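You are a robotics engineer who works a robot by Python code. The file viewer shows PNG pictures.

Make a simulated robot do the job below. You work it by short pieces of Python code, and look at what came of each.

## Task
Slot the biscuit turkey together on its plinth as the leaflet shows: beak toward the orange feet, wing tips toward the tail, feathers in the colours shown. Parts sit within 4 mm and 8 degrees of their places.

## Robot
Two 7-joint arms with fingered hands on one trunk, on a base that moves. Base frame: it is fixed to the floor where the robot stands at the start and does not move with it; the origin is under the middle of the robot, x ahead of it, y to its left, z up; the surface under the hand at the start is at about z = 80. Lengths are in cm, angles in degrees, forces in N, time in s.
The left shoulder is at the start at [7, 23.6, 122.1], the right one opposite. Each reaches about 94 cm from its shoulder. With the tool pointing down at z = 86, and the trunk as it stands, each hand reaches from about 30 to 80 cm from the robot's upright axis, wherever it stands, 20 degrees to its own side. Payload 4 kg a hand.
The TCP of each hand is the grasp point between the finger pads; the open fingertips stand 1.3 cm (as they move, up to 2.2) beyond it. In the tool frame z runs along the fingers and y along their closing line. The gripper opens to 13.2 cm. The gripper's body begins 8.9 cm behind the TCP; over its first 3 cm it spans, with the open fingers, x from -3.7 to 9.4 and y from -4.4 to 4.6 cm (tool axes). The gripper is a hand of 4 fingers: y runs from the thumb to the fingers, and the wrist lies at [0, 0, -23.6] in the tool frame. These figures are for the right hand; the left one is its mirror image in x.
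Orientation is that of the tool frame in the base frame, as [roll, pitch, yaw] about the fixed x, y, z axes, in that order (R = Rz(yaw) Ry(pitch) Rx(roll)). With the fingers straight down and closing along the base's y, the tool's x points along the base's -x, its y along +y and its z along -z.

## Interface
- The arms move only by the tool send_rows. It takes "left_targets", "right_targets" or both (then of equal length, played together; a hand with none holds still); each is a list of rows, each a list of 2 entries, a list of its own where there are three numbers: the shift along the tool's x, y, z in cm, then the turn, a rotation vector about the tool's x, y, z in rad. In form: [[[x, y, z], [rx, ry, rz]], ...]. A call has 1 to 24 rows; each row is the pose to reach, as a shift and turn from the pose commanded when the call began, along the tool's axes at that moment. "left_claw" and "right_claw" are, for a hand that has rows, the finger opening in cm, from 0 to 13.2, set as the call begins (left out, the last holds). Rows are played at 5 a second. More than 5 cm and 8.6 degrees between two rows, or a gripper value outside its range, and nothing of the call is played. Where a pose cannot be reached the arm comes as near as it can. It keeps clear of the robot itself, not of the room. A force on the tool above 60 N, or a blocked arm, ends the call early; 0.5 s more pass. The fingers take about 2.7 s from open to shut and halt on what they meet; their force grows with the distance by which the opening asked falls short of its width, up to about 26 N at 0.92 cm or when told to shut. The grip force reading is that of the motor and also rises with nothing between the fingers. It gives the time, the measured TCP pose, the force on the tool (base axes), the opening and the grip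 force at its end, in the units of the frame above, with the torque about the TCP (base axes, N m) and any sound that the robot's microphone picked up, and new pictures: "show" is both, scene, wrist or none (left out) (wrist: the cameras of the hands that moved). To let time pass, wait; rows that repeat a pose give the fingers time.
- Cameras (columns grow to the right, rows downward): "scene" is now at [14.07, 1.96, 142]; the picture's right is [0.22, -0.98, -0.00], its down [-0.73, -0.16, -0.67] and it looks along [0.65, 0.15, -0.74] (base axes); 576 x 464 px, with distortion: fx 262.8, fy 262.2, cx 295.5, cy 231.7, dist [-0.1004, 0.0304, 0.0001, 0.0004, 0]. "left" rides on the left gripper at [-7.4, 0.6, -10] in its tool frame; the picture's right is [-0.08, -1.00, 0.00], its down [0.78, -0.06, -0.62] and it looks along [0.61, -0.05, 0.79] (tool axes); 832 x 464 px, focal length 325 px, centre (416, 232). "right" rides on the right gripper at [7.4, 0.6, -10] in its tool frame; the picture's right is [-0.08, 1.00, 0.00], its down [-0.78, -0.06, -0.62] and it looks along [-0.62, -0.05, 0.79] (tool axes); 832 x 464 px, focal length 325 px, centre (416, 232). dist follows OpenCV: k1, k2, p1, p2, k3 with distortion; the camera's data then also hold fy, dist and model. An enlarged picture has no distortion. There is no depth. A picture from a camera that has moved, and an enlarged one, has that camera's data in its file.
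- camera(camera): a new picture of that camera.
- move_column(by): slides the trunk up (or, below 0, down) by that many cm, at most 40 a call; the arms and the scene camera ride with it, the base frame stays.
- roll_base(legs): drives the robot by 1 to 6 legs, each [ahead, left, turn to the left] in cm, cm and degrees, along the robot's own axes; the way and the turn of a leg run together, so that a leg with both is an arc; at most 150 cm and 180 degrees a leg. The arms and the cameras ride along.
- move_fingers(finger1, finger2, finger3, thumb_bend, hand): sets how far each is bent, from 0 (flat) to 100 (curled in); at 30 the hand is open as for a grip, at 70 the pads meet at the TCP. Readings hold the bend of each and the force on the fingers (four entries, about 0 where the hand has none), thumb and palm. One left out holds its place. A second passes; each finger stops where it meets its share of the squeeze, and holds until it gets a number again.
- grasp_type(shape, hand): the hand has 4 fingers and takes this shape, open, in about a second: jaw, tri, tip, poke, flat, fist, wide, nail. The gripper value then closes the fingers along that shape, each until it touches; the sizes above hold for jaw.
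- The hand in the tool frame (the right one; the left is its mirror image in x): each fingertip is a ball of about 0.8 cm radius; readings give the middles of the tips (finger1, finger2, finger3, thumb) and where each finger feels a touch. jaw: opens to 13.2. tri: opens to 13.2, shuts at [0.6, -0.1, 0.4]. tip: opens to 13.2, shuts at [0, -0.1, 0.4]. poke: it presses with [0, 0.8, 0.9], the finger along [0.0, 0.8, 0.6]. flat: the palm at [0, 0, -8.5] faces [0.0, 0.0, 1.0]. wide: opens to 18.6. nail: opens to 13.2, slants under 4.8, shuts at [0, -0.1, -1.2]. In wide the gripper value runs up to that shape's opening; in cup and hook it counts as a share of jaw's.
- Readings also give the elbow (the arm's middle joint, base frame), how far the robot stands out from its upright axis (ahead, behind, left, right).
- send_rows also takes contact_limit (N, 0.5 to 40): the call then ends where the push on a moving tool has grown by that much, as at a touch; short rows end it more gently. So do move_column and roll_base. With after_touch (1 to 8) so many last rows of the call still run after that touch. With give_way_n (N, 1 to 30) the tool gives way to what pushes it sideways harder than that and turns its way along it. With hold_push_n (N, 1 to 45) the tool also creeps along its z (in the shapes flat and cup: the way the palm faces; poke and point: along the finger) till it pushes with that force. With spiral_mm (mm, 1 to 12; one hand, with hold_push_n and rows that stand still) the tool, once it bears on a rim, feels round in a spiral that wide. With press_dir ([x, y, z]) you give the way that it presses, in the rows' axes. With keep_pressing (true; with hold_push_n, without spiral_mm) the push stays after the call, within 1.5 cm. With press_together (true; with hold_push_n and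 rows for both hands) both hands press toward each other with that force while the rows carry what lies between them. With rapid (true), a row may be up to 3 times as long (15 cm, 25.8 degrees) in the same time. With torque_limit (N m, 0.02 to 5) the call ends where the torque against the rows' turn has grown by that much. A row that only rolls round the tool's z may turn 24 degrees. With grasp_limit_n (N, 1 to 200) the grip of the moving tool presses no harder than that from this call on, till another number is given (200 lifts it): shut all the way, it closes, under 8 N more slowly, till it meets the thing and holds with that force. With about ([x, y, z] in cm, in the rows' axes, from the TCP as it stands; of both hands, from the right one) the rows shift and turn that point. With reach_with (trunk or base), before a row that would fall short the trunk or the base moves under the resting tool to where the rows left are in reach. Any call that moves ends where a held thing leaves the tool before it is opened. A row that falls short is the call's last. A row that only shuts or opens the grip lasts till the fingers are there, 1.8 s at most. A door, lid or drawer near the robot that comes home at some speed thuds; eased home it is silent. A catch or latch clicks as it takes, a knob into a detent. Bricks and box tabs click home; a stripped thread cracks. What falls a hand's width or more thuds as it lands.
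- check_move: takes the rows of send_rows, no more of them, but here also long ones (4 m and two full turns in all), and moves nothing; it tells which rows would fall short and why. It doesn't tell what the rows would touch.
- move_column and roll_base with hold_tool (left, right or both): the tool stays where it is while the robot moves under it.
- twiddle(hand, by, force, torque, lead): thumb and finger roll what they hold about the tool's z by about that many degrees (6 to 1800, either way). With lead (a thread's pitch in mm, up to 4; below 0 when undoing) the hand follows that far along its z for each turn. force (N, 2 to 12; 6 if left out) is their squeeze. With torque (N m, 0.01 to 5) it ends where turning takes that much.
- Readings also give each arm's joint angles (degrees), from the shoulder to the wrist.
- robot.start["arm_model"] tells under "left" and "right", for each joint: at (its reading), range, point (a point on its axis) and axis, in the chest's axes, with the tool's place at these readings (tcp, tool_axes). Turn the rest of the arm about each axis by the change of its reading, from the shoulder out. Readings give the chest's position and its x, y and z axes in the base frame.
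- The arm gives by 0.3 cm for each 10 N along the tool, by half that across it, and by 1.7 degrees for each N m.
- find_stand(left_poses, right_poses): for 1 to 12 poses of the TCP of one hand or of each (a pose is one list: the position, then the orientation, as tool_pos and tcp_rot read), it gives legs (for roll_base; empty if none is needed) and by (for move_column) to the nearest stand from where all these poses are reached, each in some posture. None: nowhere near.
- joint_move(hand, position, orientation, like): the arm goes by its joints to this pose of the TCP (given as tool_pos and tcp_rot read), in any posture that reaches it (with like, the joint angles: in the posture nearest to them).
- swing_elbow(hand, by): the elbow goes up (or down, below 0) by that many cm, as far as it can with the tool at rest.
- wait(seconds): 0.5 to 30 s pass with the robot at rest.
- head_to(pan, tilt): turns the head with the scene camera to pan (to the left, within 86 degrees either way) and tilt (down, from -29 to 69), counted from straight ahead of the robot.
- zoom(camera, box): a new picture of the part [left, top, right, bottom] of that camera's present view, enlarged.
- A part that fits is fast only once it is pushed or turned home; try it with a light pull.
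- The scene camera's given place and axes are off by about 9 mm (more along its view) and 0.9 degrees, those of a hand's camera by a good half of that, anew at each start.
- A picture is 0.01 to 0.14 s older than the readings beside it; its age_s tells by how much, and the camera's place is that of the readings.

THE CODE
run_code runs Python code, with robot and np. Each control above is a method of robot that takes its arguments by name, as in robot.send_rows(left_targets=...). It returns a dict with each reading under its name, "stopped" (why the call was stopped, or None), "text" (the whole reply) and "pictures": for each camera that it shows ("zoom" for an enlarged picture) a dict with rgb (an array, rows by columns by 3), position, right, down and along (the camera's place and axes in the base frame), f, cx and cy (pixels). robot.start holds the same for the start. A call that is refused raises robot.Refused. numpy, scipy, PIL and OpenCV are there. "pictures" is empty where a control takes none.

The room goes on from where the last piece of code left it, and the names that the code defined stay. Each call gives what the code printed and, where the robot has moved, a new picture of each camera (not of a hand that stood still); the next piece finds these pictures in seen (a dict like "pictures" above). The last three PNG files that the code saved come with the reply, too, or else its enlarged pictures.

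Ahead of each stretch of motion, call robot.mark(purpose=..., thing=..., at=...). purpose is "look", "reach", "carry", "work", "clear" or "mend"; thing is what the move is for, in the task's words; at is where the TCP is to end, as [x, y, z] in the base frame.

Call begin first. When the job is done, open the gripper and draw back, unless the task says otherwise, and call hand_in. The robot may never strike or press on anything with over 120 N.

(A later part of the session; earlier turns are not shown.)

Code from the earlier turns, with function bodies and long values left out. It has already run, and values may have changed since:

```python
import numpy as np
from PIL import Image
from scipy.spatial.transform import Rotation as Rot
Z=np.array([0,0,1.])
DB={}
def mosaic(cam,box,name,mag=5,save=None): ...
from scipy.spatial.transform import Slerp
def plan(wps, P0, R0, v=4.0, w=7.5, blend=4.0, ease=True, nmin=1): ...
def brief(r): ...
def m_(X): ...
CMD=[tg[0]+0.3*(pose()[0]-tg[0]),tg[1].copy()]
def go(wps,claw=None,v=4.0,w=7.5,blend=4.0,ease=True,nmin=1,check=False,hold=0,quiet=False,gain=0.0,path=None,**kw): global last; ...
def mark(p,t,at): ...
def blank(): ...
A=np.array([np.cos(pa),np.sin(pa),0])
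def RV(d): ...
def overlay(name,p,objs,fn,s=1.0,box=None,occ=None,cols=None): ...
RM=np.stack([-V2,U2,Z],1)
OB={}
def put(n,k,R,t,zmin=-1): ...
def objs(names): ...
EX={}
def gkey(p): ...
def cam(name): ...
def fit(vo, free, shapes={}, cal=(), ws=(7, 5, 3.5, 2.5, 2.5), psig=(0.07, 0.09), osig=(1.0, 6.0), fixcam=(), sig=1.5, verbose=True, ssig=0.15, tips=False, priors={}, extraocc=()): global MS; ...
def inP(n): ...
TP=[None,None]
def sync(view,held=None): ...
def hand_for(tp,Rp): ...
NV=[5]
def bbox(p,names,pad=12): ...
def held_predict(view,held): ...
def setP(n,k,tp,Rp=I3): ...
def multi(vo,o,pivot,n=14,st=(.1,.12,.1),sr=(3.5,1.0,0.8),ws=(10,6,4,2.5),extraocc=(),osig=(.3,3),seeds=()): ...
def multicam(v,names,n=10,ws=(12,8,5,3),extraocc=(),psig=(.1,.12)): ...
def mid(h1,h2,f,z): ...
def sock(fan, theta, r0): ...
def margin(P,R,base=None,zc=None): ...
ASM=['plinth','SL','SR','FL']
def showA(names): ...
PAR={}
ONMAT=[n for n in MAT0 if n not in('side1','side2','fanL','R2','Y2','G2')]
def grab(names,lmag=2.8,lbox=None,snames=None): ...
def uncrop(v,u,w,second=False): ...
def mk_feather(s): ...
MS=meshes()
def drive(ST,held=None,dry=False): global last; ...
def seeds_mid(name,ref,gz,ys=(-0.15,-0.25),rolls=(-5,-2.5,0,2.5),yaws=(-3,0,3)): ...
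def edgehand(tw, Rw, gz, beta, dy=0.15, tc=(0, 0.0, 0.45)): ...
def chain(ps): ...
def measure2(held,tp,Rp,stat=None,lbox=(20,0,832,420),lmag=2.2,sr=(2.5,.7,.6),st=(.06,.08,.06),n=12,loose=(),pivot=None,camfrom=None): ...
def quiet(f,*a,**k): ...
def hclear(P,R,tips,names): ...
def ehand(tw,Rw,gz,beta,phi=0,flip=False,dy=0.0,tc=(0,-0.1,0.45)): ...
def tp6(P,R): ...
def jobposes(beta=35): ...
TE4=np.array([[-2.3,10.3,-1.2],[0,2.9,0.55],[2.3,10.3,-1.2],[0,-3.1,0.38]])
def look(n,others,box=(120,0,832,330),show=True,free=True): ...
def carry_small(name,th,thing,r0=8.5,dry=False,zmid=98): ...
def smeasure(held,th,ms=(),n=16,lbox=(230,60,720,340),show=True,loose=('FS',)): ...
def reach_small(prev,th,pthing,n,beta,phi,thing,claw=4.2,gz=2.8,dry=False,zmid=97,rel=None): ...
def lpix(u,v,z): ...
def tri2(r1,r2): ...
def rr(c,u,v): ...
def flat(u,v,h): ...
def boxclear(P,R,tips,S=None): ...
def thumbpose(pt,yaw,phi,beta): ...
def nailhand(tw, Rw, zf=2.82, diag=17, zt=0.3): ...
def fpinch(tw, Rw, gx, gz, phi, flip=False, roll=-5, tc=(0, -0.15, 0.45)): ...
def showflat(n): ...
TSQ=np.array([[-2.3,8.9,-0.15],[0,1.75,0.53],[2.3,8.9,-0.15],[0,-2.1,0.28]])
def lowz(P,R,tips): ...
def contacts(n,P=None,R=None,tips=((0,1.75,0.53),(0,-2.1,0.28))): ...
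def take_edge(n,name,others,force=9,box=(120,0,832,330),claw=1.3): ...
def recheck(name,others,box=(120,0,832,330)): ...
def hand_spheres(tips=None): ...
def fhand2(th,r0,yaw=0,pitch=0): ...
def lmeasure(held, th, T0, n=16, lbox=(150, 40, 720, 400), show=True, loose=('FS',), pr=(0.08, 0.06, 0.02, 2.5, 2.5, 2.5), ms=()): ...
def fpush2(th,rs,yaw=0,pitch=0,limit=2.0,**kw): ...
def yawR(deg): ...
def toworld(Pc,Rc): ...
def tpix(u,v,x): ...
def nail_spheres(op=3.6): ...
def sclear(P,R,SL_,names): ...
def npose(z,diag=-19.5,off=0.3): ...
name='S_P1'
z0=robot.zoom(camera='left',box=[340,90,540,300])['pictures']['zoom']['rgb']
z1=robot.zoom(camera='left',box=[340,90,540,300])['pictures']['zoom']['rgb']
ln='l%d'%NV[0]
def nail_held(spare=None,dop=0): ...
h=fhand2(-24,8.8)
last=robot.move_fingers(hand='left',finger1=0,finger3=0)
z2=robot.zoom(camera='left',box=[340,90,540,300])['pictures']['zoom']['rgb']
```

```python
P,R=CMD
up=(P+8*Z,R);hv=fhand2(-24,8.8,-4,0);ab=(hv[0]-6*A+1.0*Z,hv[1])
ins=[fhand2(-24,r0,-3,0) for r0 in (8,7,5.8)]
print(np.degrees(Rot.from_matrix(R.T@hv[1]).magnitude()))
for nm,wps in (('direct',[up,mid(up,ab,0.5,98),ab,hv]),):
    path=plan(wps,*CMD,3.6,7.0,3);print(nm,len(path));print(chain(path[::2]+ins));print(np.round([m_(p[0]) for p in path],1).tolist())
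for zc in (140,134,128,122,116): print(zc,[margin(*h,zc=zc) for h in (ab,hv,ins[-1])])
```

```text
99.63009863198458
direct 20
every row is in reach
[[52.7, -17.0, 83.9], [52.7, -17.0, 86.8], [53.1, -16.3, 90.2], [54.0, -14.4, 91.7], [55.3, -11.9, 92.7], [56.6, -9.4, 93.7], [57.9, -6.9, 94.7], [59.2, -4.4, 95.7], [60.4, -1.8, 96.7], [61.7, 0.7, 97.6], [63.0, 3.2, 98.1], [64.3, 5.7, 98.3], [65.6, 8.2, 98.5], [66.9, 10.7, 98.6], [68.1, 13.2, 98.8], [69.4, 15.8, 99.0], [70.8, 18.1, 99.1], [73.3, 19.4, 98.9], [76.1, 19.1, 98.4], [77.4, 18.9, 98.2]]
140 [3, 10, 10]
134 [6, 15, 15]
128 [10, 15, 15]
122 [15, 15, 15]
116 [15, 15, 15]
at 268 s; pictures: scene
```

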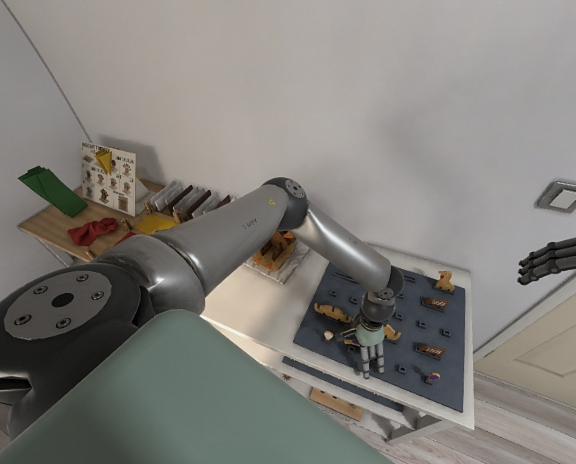

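```python
NH=nail_held((8.9,-0.2))
def pclear(path,SL_,held=None,names=None):
    S,L=SL_
    if held:
        m=MS[OB[held]['k']];H=np.array(m.V)@TP[1].T+TP[0];S=np.vstack([S,np.c_[H,np.zeros(len(H))]]);L=list(L)+['held']*len(H)
    res={};ps=[tuple(CMD)]+list(path)
    for i in range(len(ps)-1):
        sl=Slerp([0,1],Rot.from_matrix([ps[i][1],ps[i+1][1]]))
        for f in (.33,.67,1):
            for d,n,l in sclear(ps[i][0]+(ps[i+1][0]-ps[i][0])*f,sl(f).as_matrix(),(S,L),names or ASM+ONMAT):
                if n not in res or d<res[n][0]: res[n]=(d,l,round(i+f,1))
    o=sorted(res.items(),key=lambda a:a[1][0])[:6];print(o);return o[0][1][0]
hv=fhand2(-24,8.8,-6,0);ab=(hv[0]-4.5*A+1.0*Z,hv[1])
wps=[up,mid(up,ab,0.5,98.5),ab,hv];path=plan(wps,*CMD,3.6,6.5,3)
d=pclear(path,NH,'S_P1');ok=chain(path);print(len(path),ok)
if d>0.4 and ok.startswith('every'):
    mark('carry','purple feather',hv[0]);r=go(wps,path=path);print(last.get('left_touch'),last['left_fingertips'])
```

```text
[('FS', (1.06, 'held', 20)), ('F_R2', (1.11, 'f1.0', 20)), ('rib2', (1.12, 'th.1', 0.3)), ('rib1', (1.33, 'th.1', 0.3)), ('S_O2', (1.68, 'held', 20)), ('FL', (1.69, 'held', 20))]
20 every row is in reach
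t 272.1 stop None P [67.7  42.14 97.66] uv [77.88 17.12 97.66] rot [-80.8, -84.9, -85.7] F [-0.6, 0.7, 0.2] T [0.05, 0.0, -0.03] w 10.03 gf 4.2 ff [0.0, 4.8, 0.1, 0.0, 4.7, 0.0] 
 q [41.3, 53.6, -109.2, 69.6, 69.1, -22.3, -14.3] chest z 140.34 ["left joints allow a turn about the tool's z of: [170.0, -200.0]"]
 M [77.37 19.29 97.66]  err [ 0.01  0.38 -0.54] [ 0.19 -0.34 -0.41]
[None, [-0.31, 1.09, -0.53], None, [-0.44, -1.45, -0.3]] [[-2.27, 9.13, -0.41], [0.02, 1.54, -1.08], [2.32, 9.07, -0.21], [0.0, -2.12, -1.16]]
at 272 s; pictures: scene, left
```

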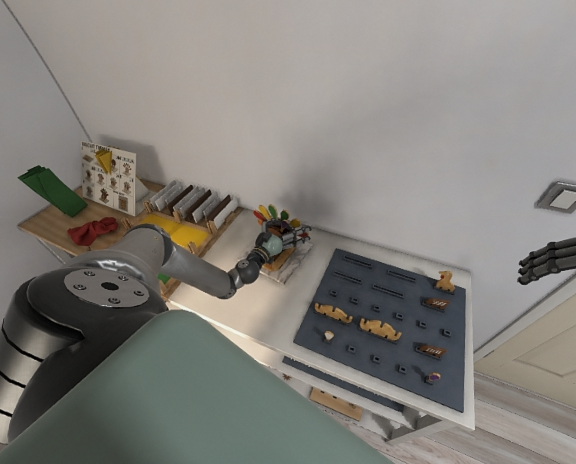

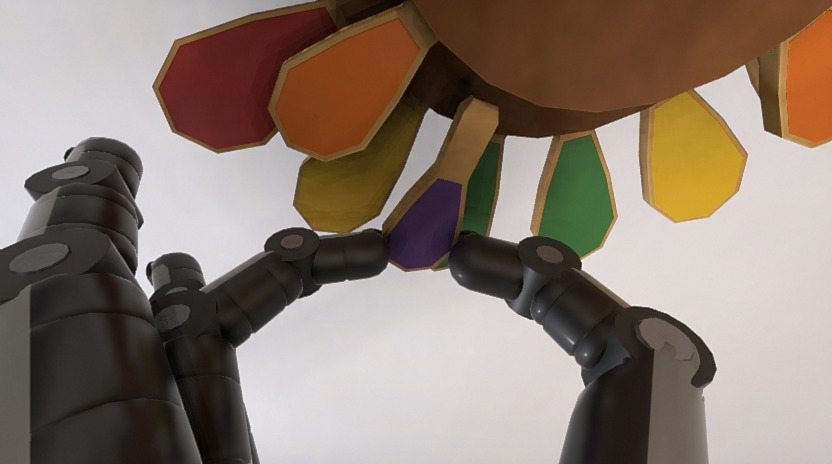

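```python
def nmeasure(held,th,ms=('S_O2',),n=30,show=True,scene=True):
    stat=list(ASM)
    ln,sn=grab(stat+[held],lmag=2.6,lbox=[140,0,832,330]);held_predict(ln,held)
    fit({sn:['plinth']},[],ws=(6,4,3),psig=(.1,.12),extraocc=stat[1:]+[held],verbose=False)
    fit({sn:stat},[],ws=(4,3),psig=(.1,.12),extraocc=[held],verbose=False)
    multicam(ln,[o for o in stat if o not in ms],n=10,extraocc=[held]+list(ms));held_predict(ln,held)
    for o in ms:
        multi({ln:stat+[held]},o,[0,0,-1.5],n=10,st=(.06,.02,.05),sr=(1,2,1),osig=(.06,2))
        tp,Rp=sock(*PAR[o],0);t,R=inP(o);print(o,'in socket',np.round(Rp.T@(t-tp),2),np.degrees(Rot.from_matrix(Rp.T@R).as_rotvec()))
    multi({ln:stat+[held]},held,[0,0,2.8],n=n,st=(.06,.1,.06),sr=(4,2,3),osig=(.3,6),ws=(14,9,6,4))
    def rep():
        tp,Rp=sock('FS',th,0);t,R=inP(held)
        print('stem tip',np.round(Rp.T@(t+R@[0,0,-2.2]-tp),2),'origin',np.round(Rp.T@(t-tp),2),'rot',np.round(np.degrees(Rot.from_matrix(Rp.T@R).as_rotvec()),1))
    rep();sync(ln,held)
    if show:
        names=stat+[held];cols=[1 if o==held else 0 for o in names]
        overlay(ln,cam(ln),objs(names),'a.png',1.0,cols=cols)
        b=bbox(cam(sn),[held,'FS'],40);overlay(sn,cam(sn),objs(names),'b.png',min(5,900/(b[3]-b[1])),b,cols=cols)
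    else: blank()
    return ln,sn
ln,sn=nmeasure('S_P1',-24)
```

```text
cam l89 [-0.03 -0.06  0.17  0.11  0.13 -0.23] [349, 123, 117, 83, 80]
multi S_O2 [(133, np.float64(0.0)), (132, np.float64(0.01)), (74, np.float64(0.18)), (70, np.float64(0.15)), (67, np.float64(0.22)), (65, np.float64(0.26))]
S_O2 in socket [ 0.11 -0.02  5.85] [ 2.5   4.67 -1.  ]
multi S_P1 [(166, np.float64(0.0)), (165, np.float64(0.0)), (165, np.float64(0.0)), (139, np.float64(0.02)), (137, np.float64(0.02)), (136, np.float64(0.02))]
stem tip [ 0.13 -0.02  6.03] origin [-0.02  0.09  8.23] rot [-2.6 -4.  -3. ]
vision tool - CMD [-0.04  0.41 -0.36] [-0.45  0.33 -0.09]  - reading [0.06 0.05 0.18] [ 0.03  0.11 -0.31]
in tool [-2.9  -0.96 -0.54] up [0.96 0.27 0.05] x [-0.26  0.96 -0.09]
at 272 s; pictures: a.png, b.png
```

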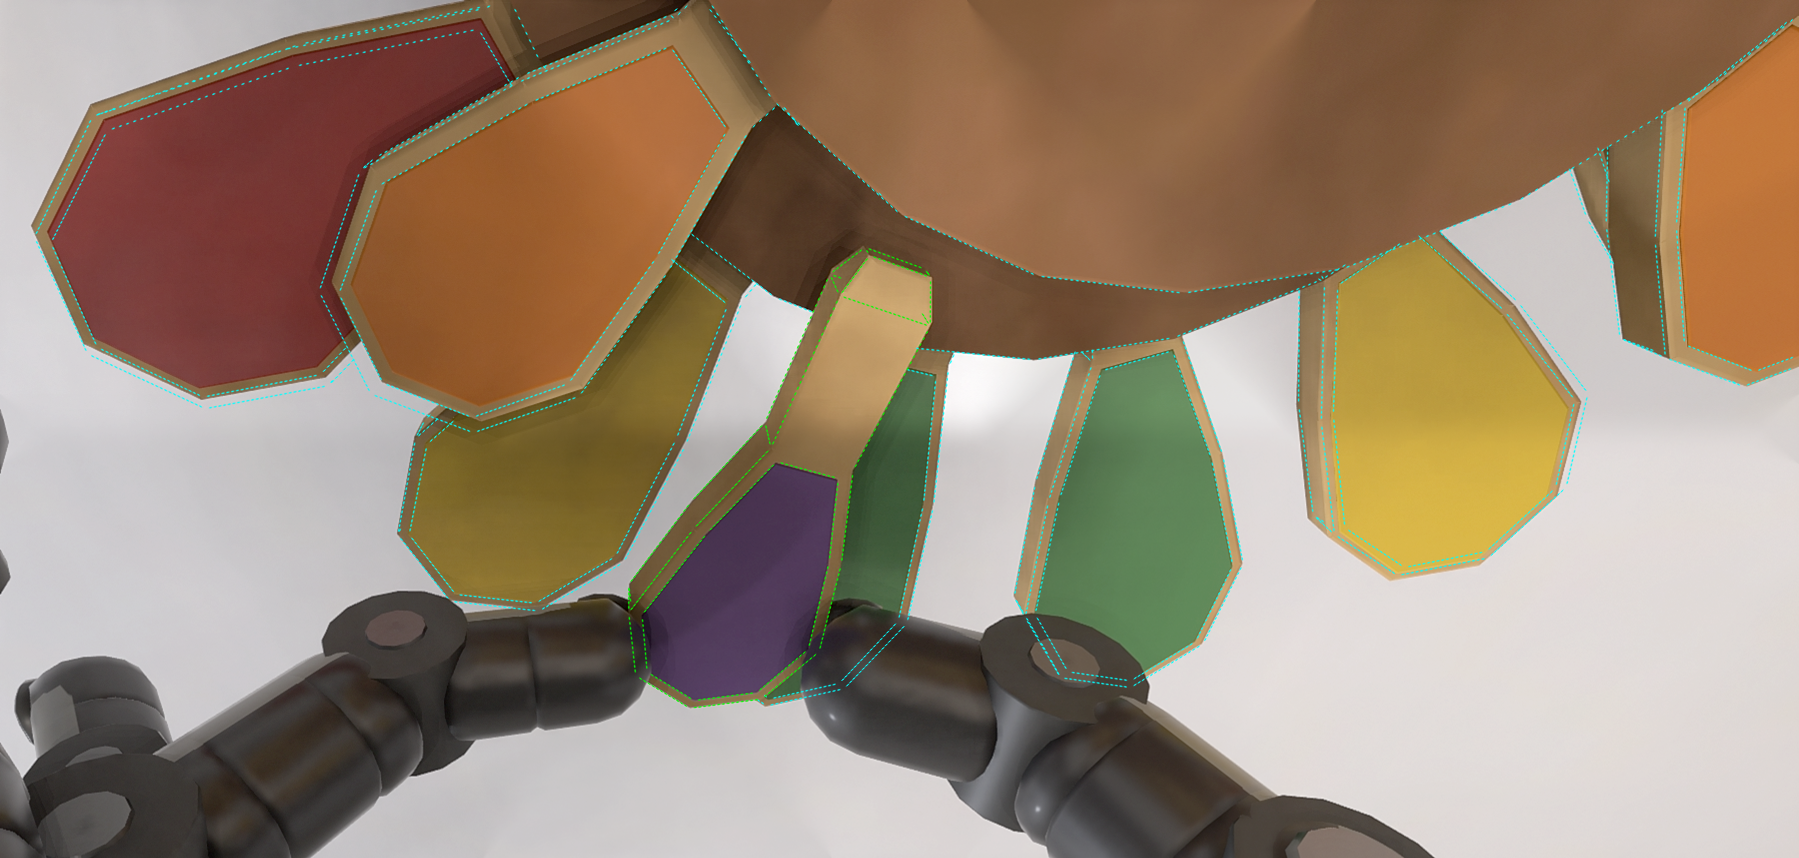

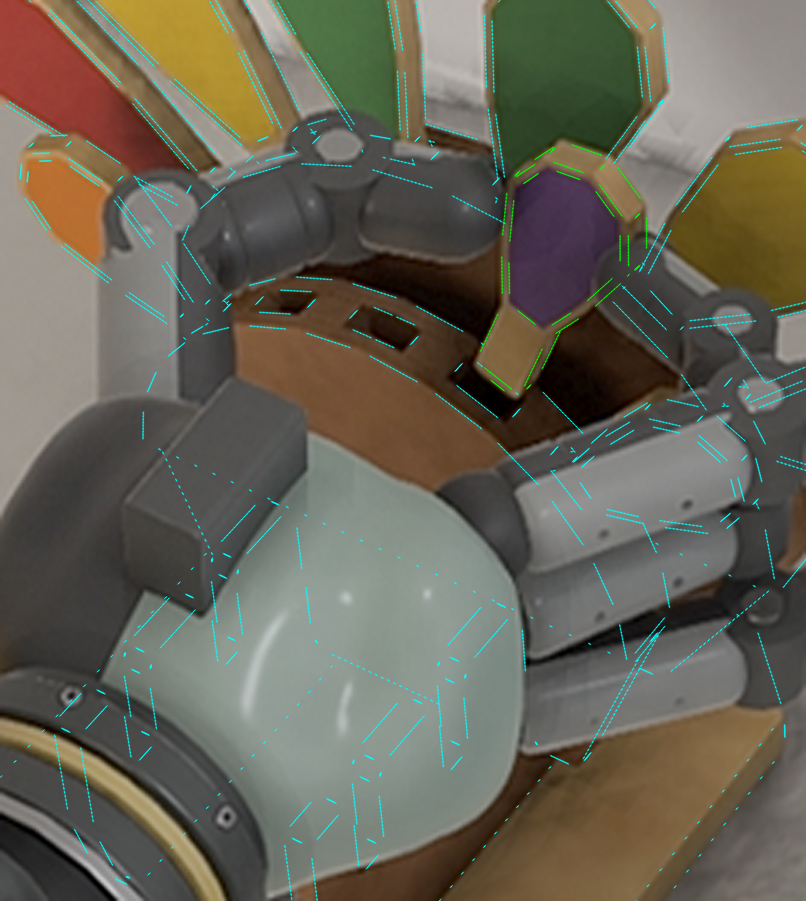

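```python
def rep(held,th):
    tp,Rp=sock('FS',th,0);t,R=inP(held)
    print('stem tip',np.round(Rp.T@(t+R@[0,0,-2.2]-tp),2),'origin',np.round(Rp.T@(t-tp),2),'rot',np.round(np.degrees(Rot.from_matrix(Rp.T@R).as_rotvec()),1))
def insock(o):
    tp,Rp=sock(*PAR[o],0);t,R=inP(o);print(o,'in socket',np.round(Rp.T@(t-tp),2),np.round(np.degrees(Rot.from_matrix(Rp.T@R).as_rotvec()),1))
held='S_P1';stat=list(ASM);vo={ln:stat+[held],sn:stat+[held]}
tp,Rp=sock('FS',-48,5.85);Rp2=Rp@RV([0,4.2,0]);setP('S_O2','fS',tp+Rp@[0,0,-1.25]+Rp2@[0,0,1.25],Rp2)
multi({ln:stat+[held]},'S_O2',[0,0,-1.5],n=30,st=(.06,.02,.05),sr=(2,1.5,1),osig=(.06,2),ws=(8,5,3.5));insock('S_O2')
multi(vo,'F_R2',[0,0,-1.5],n=16,st=(.06,.03,.08),sr=(1.5,1.5,1),osig=(.12,2));insock('F_R2')
fe=[o for o in stat if OB[o]['k'] in('fL','fS')]
fit(vo,fe+['FS','FL',held],ws=(5,3.5,2.5),psig=(.1,.12),priors={**{o:[.06,.04,.05,1,1,1] for o in fe},'FS':[.05,.03,.02,.6,.3,.3],'FL':[.05,.03,.02,.6,.3,.3],held:[.15,.15,.15,3,3,3]},verbose=False)
showA(['FS','FL']);rep(held,-24);sync(ln,held)
for o in fe: insock(o)
names=stat+[held];cols=[1 if o==held else 0 for o in names]
overlay(ln,cam(ln),objs(names),'a.png',1.0,cols=cols)
b=bbox(cam(sn),[held],45);overlay(sn,cam(sn),objs(names),'b.png',6,b,cols=cols)
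```

```text
multi S_O2 [(247, np.float64(0.0)), (244, np.float64(0.0)), (243, np.float64(0.06)), (243, np.float64(0.01)), (239, np.float64(0.01)), (238, np.float64(0.01))]
S_O2 in socket [0.09 0.04 5.82] [-0.6  4.5 -0.2]
multi F_R2 [(225, np.float64(0.0)), (219, np.float64(0.04)), (218, np.float64(0.05)), (218, np.float64(0.05)), (218, np.float64(0.04)), (218, np.float64(0.05))]
F_R2 in socket [ 0.15 -0.07  7.23] [ 0.3  3.7 -0.2]
FS [1.48 0.05 5.18] [0.04 0.07 0.15]
FL [ 4.23 -0.07  5.57] [-0.11 -0.3   0.33]
stem tip [0.14 0.01 6.04] origin [-0.    0.1   8.24] rot [-2.3 -3.8 -2.8]
vision tool - CMD [-0.01  0.02  0.02] [-0.06 -0.17  0.06]  - reading [0.05 0.07 0.2 ] [-0.03 -0.06 -0.25]
in tool [-2.9  -0.96 -0.52] up [0.96 0.27 0.04] x [-0.26  0.96 -0.09]
F_R2 in socket [ 0.11 -0.02  7.21] [ 0.7  3.7 -0.6]
F_Y2 in socket [ 0.09 -0.01  7.23] [-0.4  3.8 -0.4]
F_G2 in socket [ 0.09 -0.04  7.21] [ 1.1  3.7 -1.3]
F_G1 in socket [-0.11  0.03  7.24] [ 0.4 -3.3 -0.4]
F_R1 in socket [-0.1   0.02  7.23] [-0.7 -3.7  0. ]
F_Y1 in socket [-0.06 -0.02  7.24] [-0.8 -5.4  2.1]
S_O1 in socket [-0.15 -0.01  5.83] [ 0.4 -4.3 -0.9]
S_O2 in socket [0.11 0.05 5.82] [-0.5  4.7 -0. ]
at 272 s; pictures: a.png, b.png
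```

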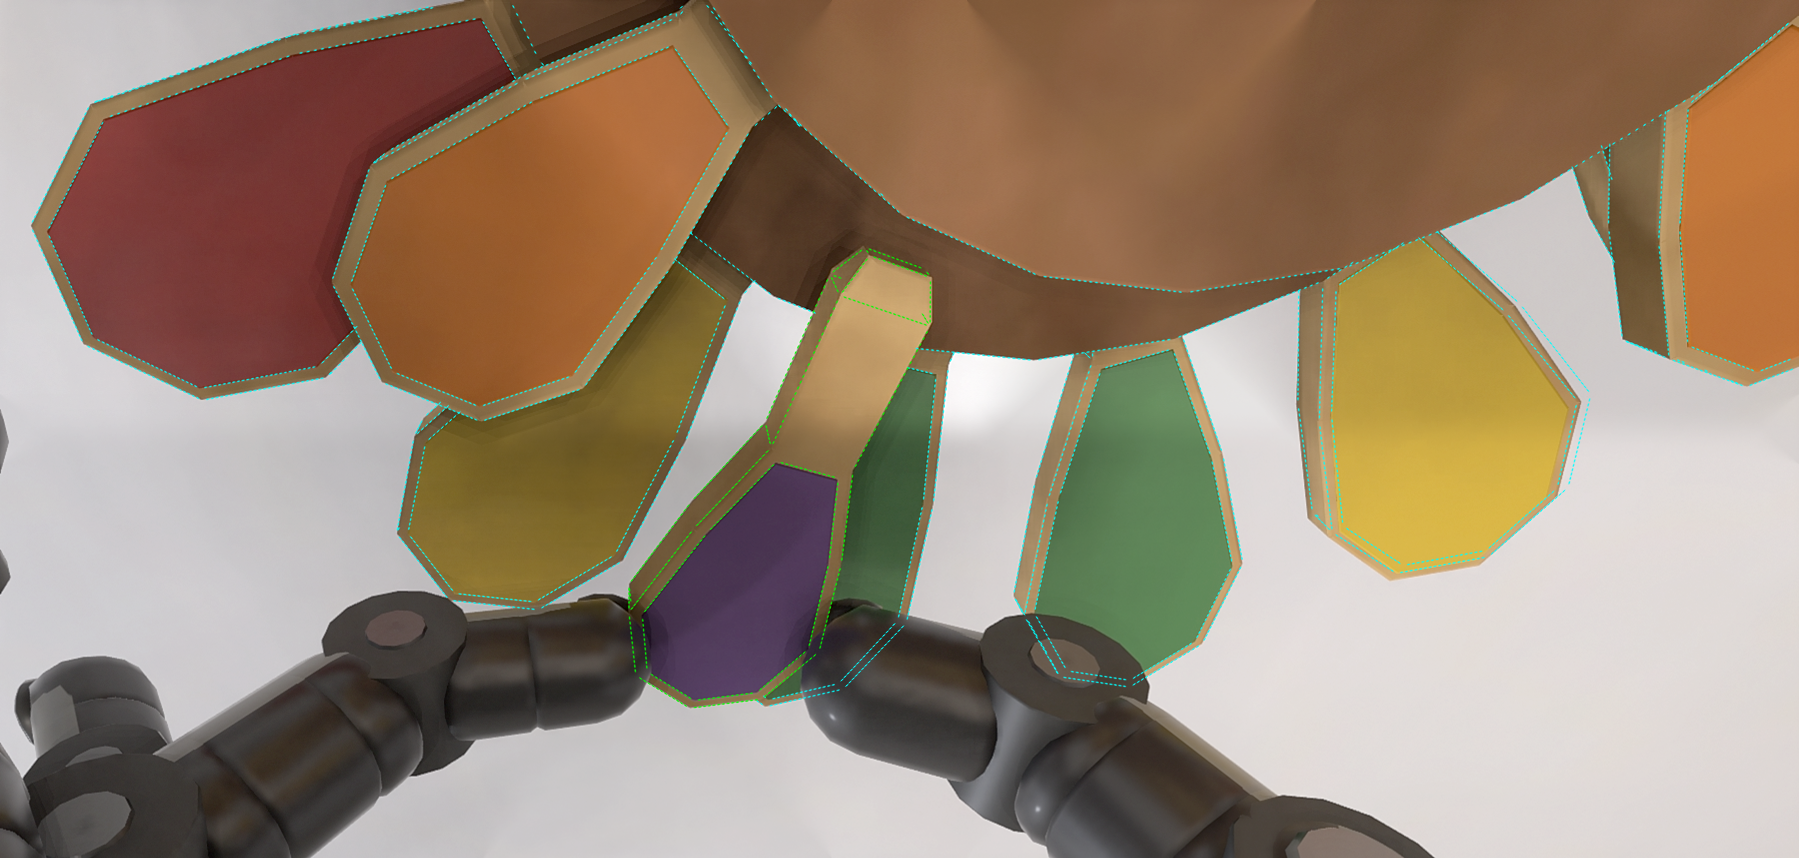

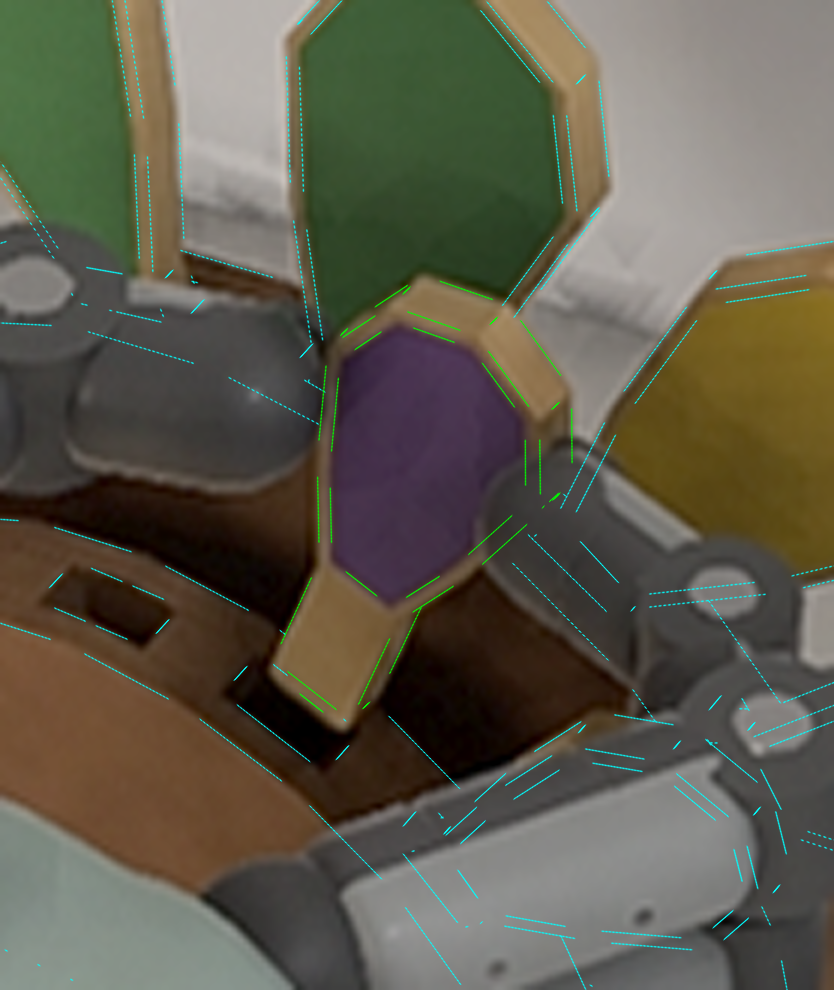

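```python
def fhand3(th,r0,yaw=0,pitch=0,lean=0,dx=0,dy=0):
    tp,Rp=sock('FS',th,r0);R2=Rp@RV([pitch,lean,yaw]);return hand_for(tp+Rp@[dx,dy,-1.5]+R2@[0,0,1.5],R2)
NH=nail_held()
for r0 in (7.8,7,6.3,5.85): print(r0,sclear(*fhand3(-24,r0,-2,0,-2.5),NH,ASM))
path=[fhand3(-24,r_,-2,-0.3,-2.5) for r_ in (8.05,7.8,7.55,7.3,7.0,6.65,6.3,6.05,5.85,5.75)]
ok=chain(path);print(ok)
if ok.startswith('every'):
    mark('work','purple feather',path[-1][0]);r=go([path[-1]],path=path,contact_limit=1.7);print(last.get('left_touch'),last['left_fingertips'])
    ln,sn=nmeasure('S_P1',-24,ms=())
```

```text
7.8 [(1.14, 'F_R2', 'f1.0'), (1.37, 'SR', 'cam'), (1.96, 'S_O2', 'f2.0'), (2.14, 'F_G2', 'nail4')]
7 [(0.98, 'SR', 'cam'), (1.06, 'F_R2', 'f1.0'), (1.3, 'S_O2', 'f2.0'), (2.16, 'F_G2', 'nail4')]
6.3 [(0.79, 'SR', 'cam'), (0.8, 'S_O2', 'f2.0'), (1.02, 'F_R2', 'f1.0'), (2.13, 'FL', 'nail4')]
5.85 [(0.54, 'S_O2', 'f2.0'), (0.72, 'SR', 'cam'), (1.06, 'F_R2', 'f1.0'), (1.93, 'FL', 'nail4')]
every row is in reach
t 275.3 stop None P [67.2  42.79 95.65] uv [77.63 17.9  95.65] rot [-64.7, -83.3, -101.8] F [0.5, 0.4, 0.2] T [0.02, -0.04, 0.0] w 10.03 gf 5.0 ff [0.0, 4.6, 0.0, 0.0, 4.7, 0.0] 
 q [37.3, 49.1, -107.8, 59.9, 71.6, -20.3, -11.6] chest z 140.34 ["left joints allow a turn about the tool's z of: [170.0, -340.0]"]
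 M [77.1  20.06 95.65]  err [-0.26 -0.31  0.04] [ 0.19 -0.28 -0.07]
[None, [-0.37, 1.12, -0.39], None, [-0.5, -1.48, -0.33]] [[-2.27, 9.13, -0.41], [0.02, 1.54, -1.08], [2.32, 9.07, -0.21], [0.0, -2.12, -1.16]]
cam l90 [ 0.07  0.1  -0.06  0.33 -0.35 -0.28] [426, 264, 262, 232, 206]
multi S_P1 [(127, np.float64(0.0)), (127, np.float64(0.0)), (127, np.float64(0.0)), (127, np.float64(0.0)), (127, np.float64(0.0)), (127, np.float64(0.0))]
stem tip [ 0.07 -0.14  3.79] origin [-0.01 -0.12  5.98] rot [-0.5 -2.  -0.9]
vision tool - CMD [-0.11 -0.19  0.19] [ 0.24 -0.15 -0.03]  - reading [0.05 0.19 0.14] [ 0.38 -0.38 -0.24]
in tool [-2.9  -0.97 -0.52] up [0.96 0.27 0.05] x [-0.27  0.96 -0.07]
at 275 s; pictures: scene, left, a.png, b.png
```

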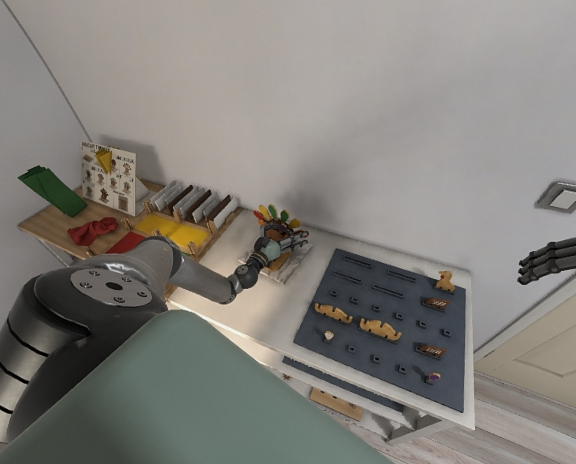

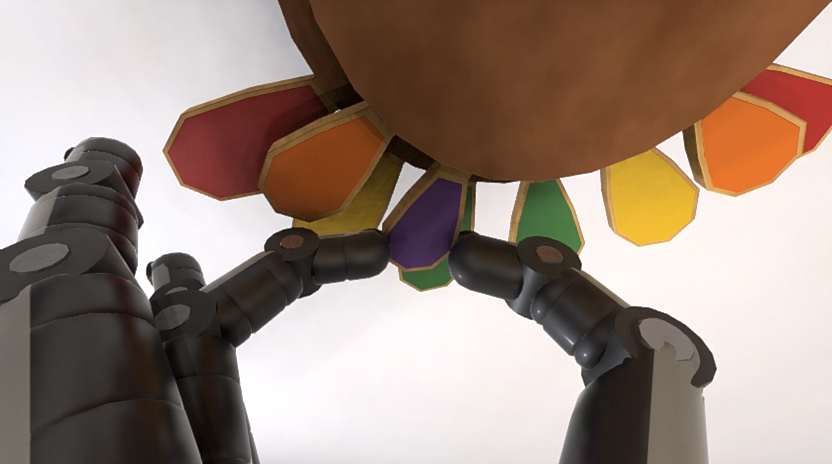

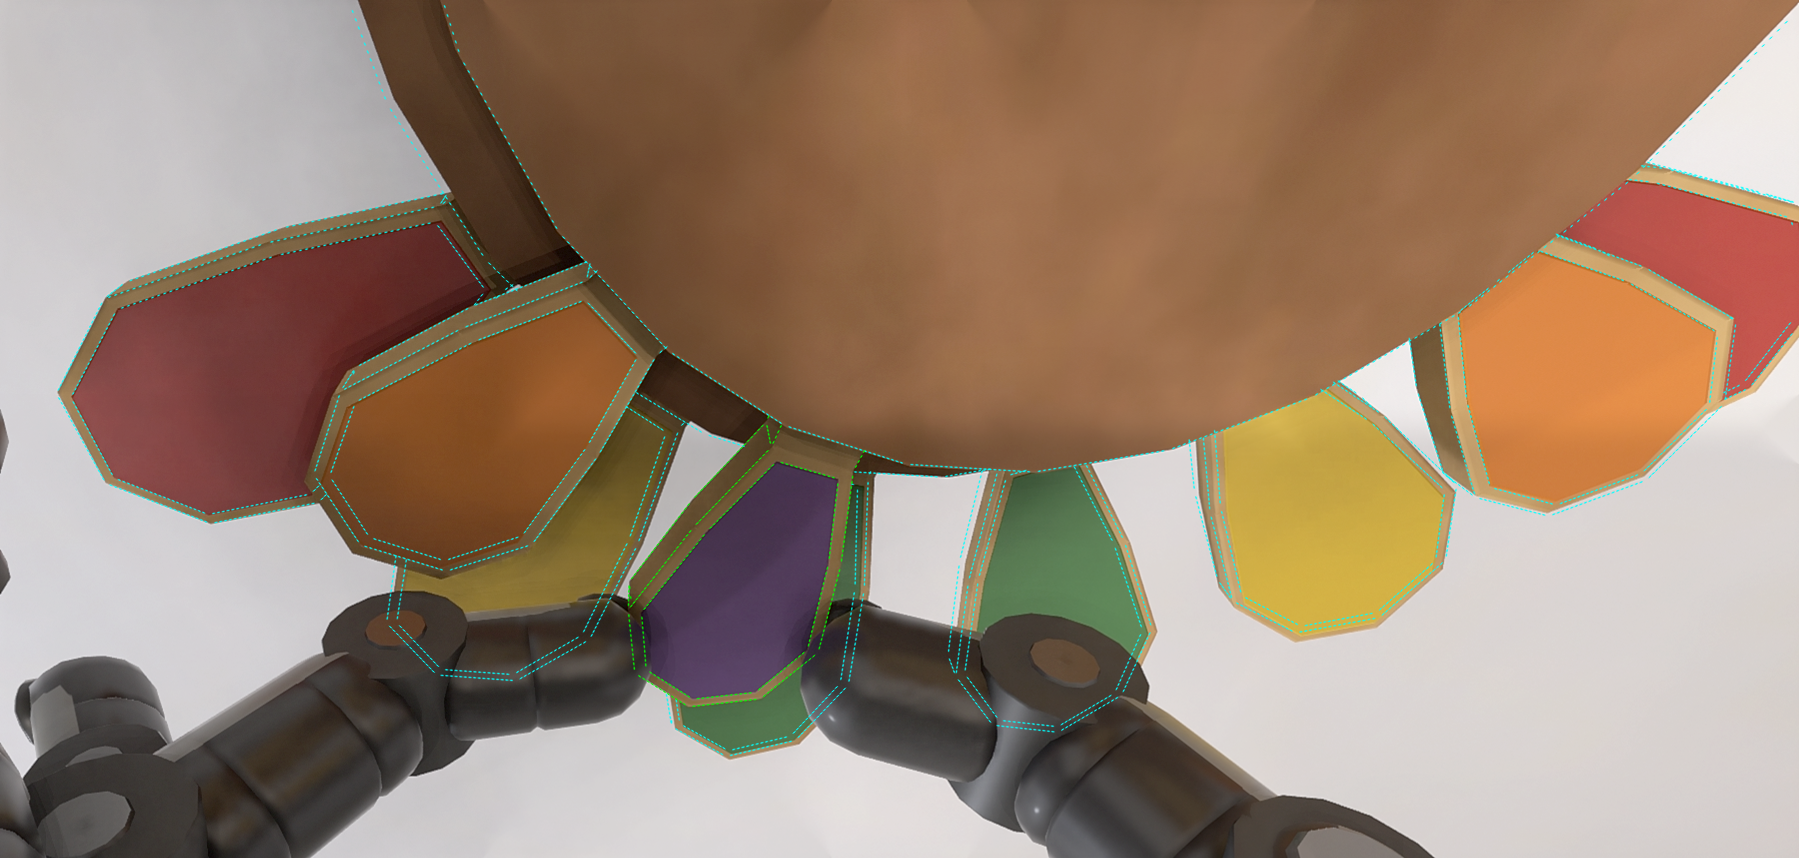

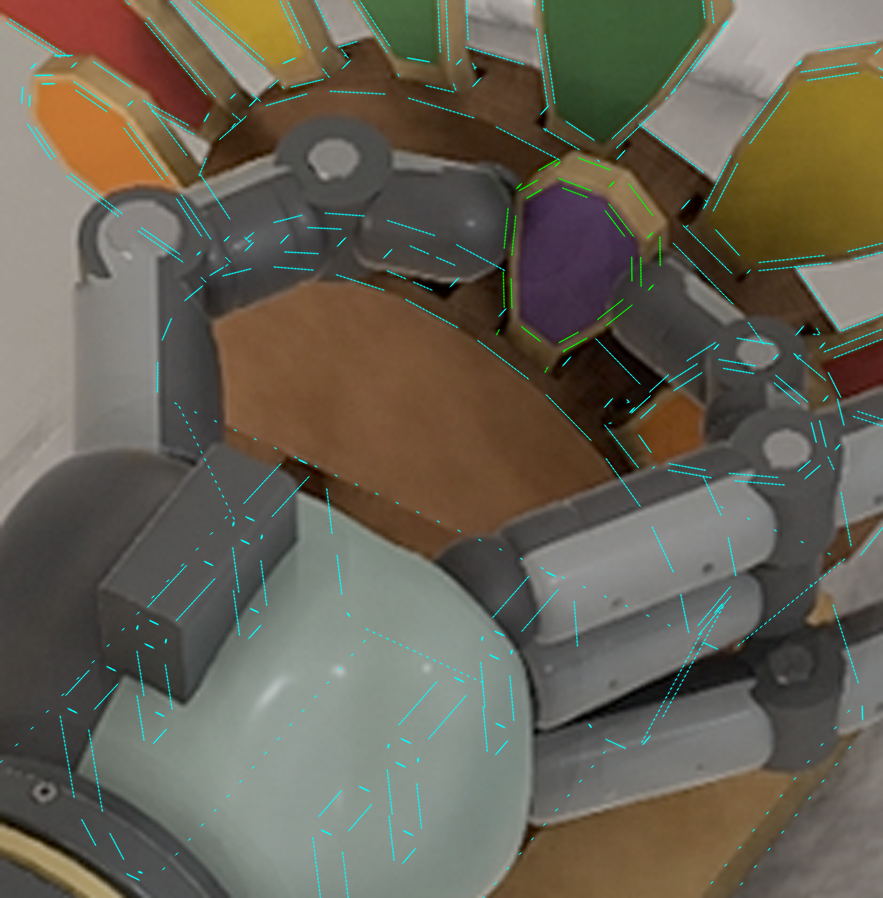

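```python
P,R=CMD;ax=OB['S_P1']['R'][:,2]
ret=[(P+a*ax+y*R[:,1]-z_*R[:,2],R) for a,y,z_ in ((0.45,0.25,0),(1.2,0.5,0.35),(1.9,0.6,1.8),(2.3,0.6,4.5),(2.5,0.6,7))]
tp,Rp=sock('FS',-24,5.83);Rp2=Rp@RV([0,4.5,0]);setP('xP-','fS',tp+Rp@[0,0,-1.25]+Rp2@[0,0,1.25],Rp2)
NH=nail_held();m=[i for i,l in enumerate(NH[1]) if not l.startswith(('th','nail4'))];NF=(NH[0][m],[NH[1][i] for i in m])
for h in ret: print(sclear(*h,NF,ASM+['xP-']))
BE,PH=19,-21
Rp2w=OB['P2']['R']@RV([0,0,180])
g=ehand(OB['P2']['t'],Rp2w,2.75,BE,PH,tc=(0,-0.18,0.41));pre=(g[0]+2.6*Z,g[1]);ab=(g[0]+7*Z,g[1])
put('P2r','fS',Rp2w,OB['P2']['t']);contacts('P2r',*g)
for T_ in (TE4,TSQ): print(hclear(*g,T_,['W','rib1','rib2','wing2']),boxclear(*g,T_),lowz(*g,T_))
print(last['left_elbow'])
full=plan([mid(ret[-1],ab,0.5,99),ab,pre],*ret[-1],4,7.5,3);print(len(full),chain([ret[-1]]+full+[g]))
```

```text
[(-0.16, 'xP-', 'f2.0'), (0.85, 'S_O2', 'f2.0'), (1.03, 'SR', 'cam'), (1.17, 'F_R2', 'f1.0')]
[(0.64, 'xP-', 'nail2'), (1.51, 'S_O2', 'f2.0'), (1.65, 'F_R2', 'f1.0'), (1.66, 'SR', 'cam')]
[(1.92, 'xP-', 'nail2'), (2.71, 'S_O2', 'f2.0'), (3.13, 'F_R2', 'f1.0'), (3.2, 'SR', 'cam')]
[(4.37, 'xP-', 'nail2'), (4.82, 'S_O2', 'nail2'), (5.76, 'SR', 'cam'), (5.77, 'F_R2', 'f1.0')]
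[(6.77, 'xP-', 'nail2'), (7.06, 'S_O2', 'nail2'), (7.56, 'plinth', 'cam'), (8.16, 'SR', 'cam')]
closed tips [[-1.84, 0.04, 3.34], [1.84, -0.04, 2.18]] contact heights (corner at 2.82) [3.09 2.34] slant 17.5
(6.13, 'wing2', 'f4.1') (1.95, 'nail4', -39) 83.86
(5.8, 'wing2', 'f3.2') (1.89, 'nail4', -39) 84.33
[24.92, 38.25, 119.72]
18 every row is in reach
at 275 s; pictures: scene
```

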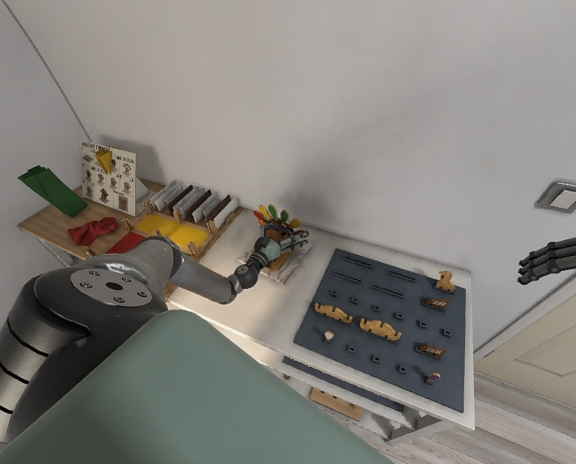

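```python
mark('clear','purple feather',ret[-1][0])
last=robot.move_fingers(hand='left',thumb_bend=46);print(last['left_fingertips'],last['left_finger forces'])
r=go([ret[-1]],path=ret)
ASM.append('S_P1');PAR['S_P1']=('FS',-24)
for k in ('R','t'): OB['S_P1'][k]=OB['xP-'][k].copy()
def asmfit(ms=(),lbox=(100,0,832,464),use_left=True,show=True,n=14):
    stat=list(ASM);ln,sn=grab(stat,lmag=2.2,lbox=list(lbox))
    fit({sn:['plinth']},[],ws=(6,4,3),psig=(.1,.12),extraocc=stat[1:],verbose=False);fit({sn:stat},[],ws=(4,3),psig=(.1,.12),verbose=False)
    vo={sn:stat}
    if use_left: multicam(ln,[o for o in stat if o not in ms],n=10,extraocc=list(ms));vo[ln]=stat
    for o in ms: multi(vo,o,[0,0,-1.5] if OB[o]['k'] in('fS','fL') else [0,0,1],n=n,st=(.06,.03,.08),sr=(1.5,1.5,1),osig=(.12,2))
    fe=[o for o in stat if OB[o]['k'] in('fL','fS')];pl=[o for o in stat if o not in fe and o!='plinth']
    fit(vo,fe+pl,ws=(5,3.5,2.5),psig=(.1,.12),priors={**{o:[.06,.04,.05,1,1,1] for o in fe},**{o:[.05,.04,.02,.8,.4,.4] for o in pl}},verbose=False)
    showA(pl)
    for o in fe: insock(o)
    if use_left: sync(ln)
    if show:
        if use_left: overlay(ln,cam(ln),objs(stat),'a.png',0.9)
        b=bbox(cam(sn),stat,15);overlay(sn,cam(sn),objs(stat),'b.png',min(4,1000/(b[3]-b[1])),b)
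    return ln,sn
ln,sn=asmfit(ms=['S_P1','S_O2','F_Y1'])
```

```text
[[-2.33, 10.01, -1.0], [0.02, 1.54, -1.08], [2.32, 9.07, -0.21], [0.03, -3.48, -0.52]] [0.0, 0.0, 0.0, 0.0, 0.0, 0.1]
t 278.2 stop None P [60.84 39.24 97.69] uv [70.45 16.68 97.69] rot [-65.1, -83.4, -101.3] F [0.5, -0.4, -0.9] T [-0.02, 0.0, 0.0] w 12.52 gf 0.0 ff [0.0, 0.0, 0.1, 0.0, 0.1, 0.0] 
 q [28.6, 56.7, -100.1, 79.6, 78.3, -17.3, -27.3] chest z 140.37 ["left joints allow a turn about the tool's z of: [140.0, -210.0]"]
 M [69.96 18.64 97.69]  err [-0.15 -0.64  0.05] [ 0.3  -0.58 -0.33]
cam l91 [ 0.03  0.14  0.1   0.06 -0.11 -0.26] [456, 456, 456, 408, 319]
multi S_P1 [(154, np.float64(0.0)), (154, np.float64(0.0)), (154, np.float64(0.0)), (154, np.float64(0.0)), (154, np.float64(0.0)), (154, np.float64(0.01))]
multi S_O2 [(130, np.float64(0.0)), (130, np.float64(0.01)), (130, np.float64(0.02)), (130, np.float64(0.0)), (130, np.float64(0.0)), (129, np.float64(0.03))]
multi F_Y1 [(168, np.float64(0.0)), (168, np.float64(0.01)), (168, np.float64(0.0)), (167, np.float64(0.0)), (132, np.float64(0.01)), (124, np.float64(0.02))]
SL [ 0.05  2.6  -0.93] [-0.01  0.09 -0.12]
SR [ 0.04 -2.6  -0.94] [-0.12  0.24 -0.15]
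FL [ 4.23 -0.04  5.57] [ 0.   -0.06  0.1 ]
FS [ 1.47 -0.04  5.18] [ 0.02  0.01 -0.29]
F_R2 in socket [ 0.1  -0.    7.23] [ 0.4  3.6 -0.1]
F_Y2 in socket [ 0.1  -0.01  7.23] [-0.5  3.4  0.1]
F_G2 in socket [ 0.09 -0.06  7.22] [ 1.1  3.5 -0.5]
F_G1 in socket [-0.1   0.    7.22] [ 0.6 -3.4  0.1]
F_R1 in socket [-0.1  -0.02  7.22] [-0.1 -3.6 -0.1]
F_Y1 in socket [-0.09 -0.06  7.22] [ 0.1 -3.7  0.5]
S_O1 in socket [-0.23 -0.03  6.  ] [-0.1 -4.3 -1.3]
S_O2 in socket [0.11 0.01 5.81] [-0.2  4.8 -0.4]
S_P1 in socket [0.09 0.04 5.82] [-1.5  4.7 -0.7]
vision tool - CMD [ 0.15 -0.52  0.27] [-0.23  0.38  0.2 ]  - reading [0.09 0.14 0.22] [ 0.23 -0.07 -0.14]
at 278 s; pictures: scene, left, a.png, b.png
```

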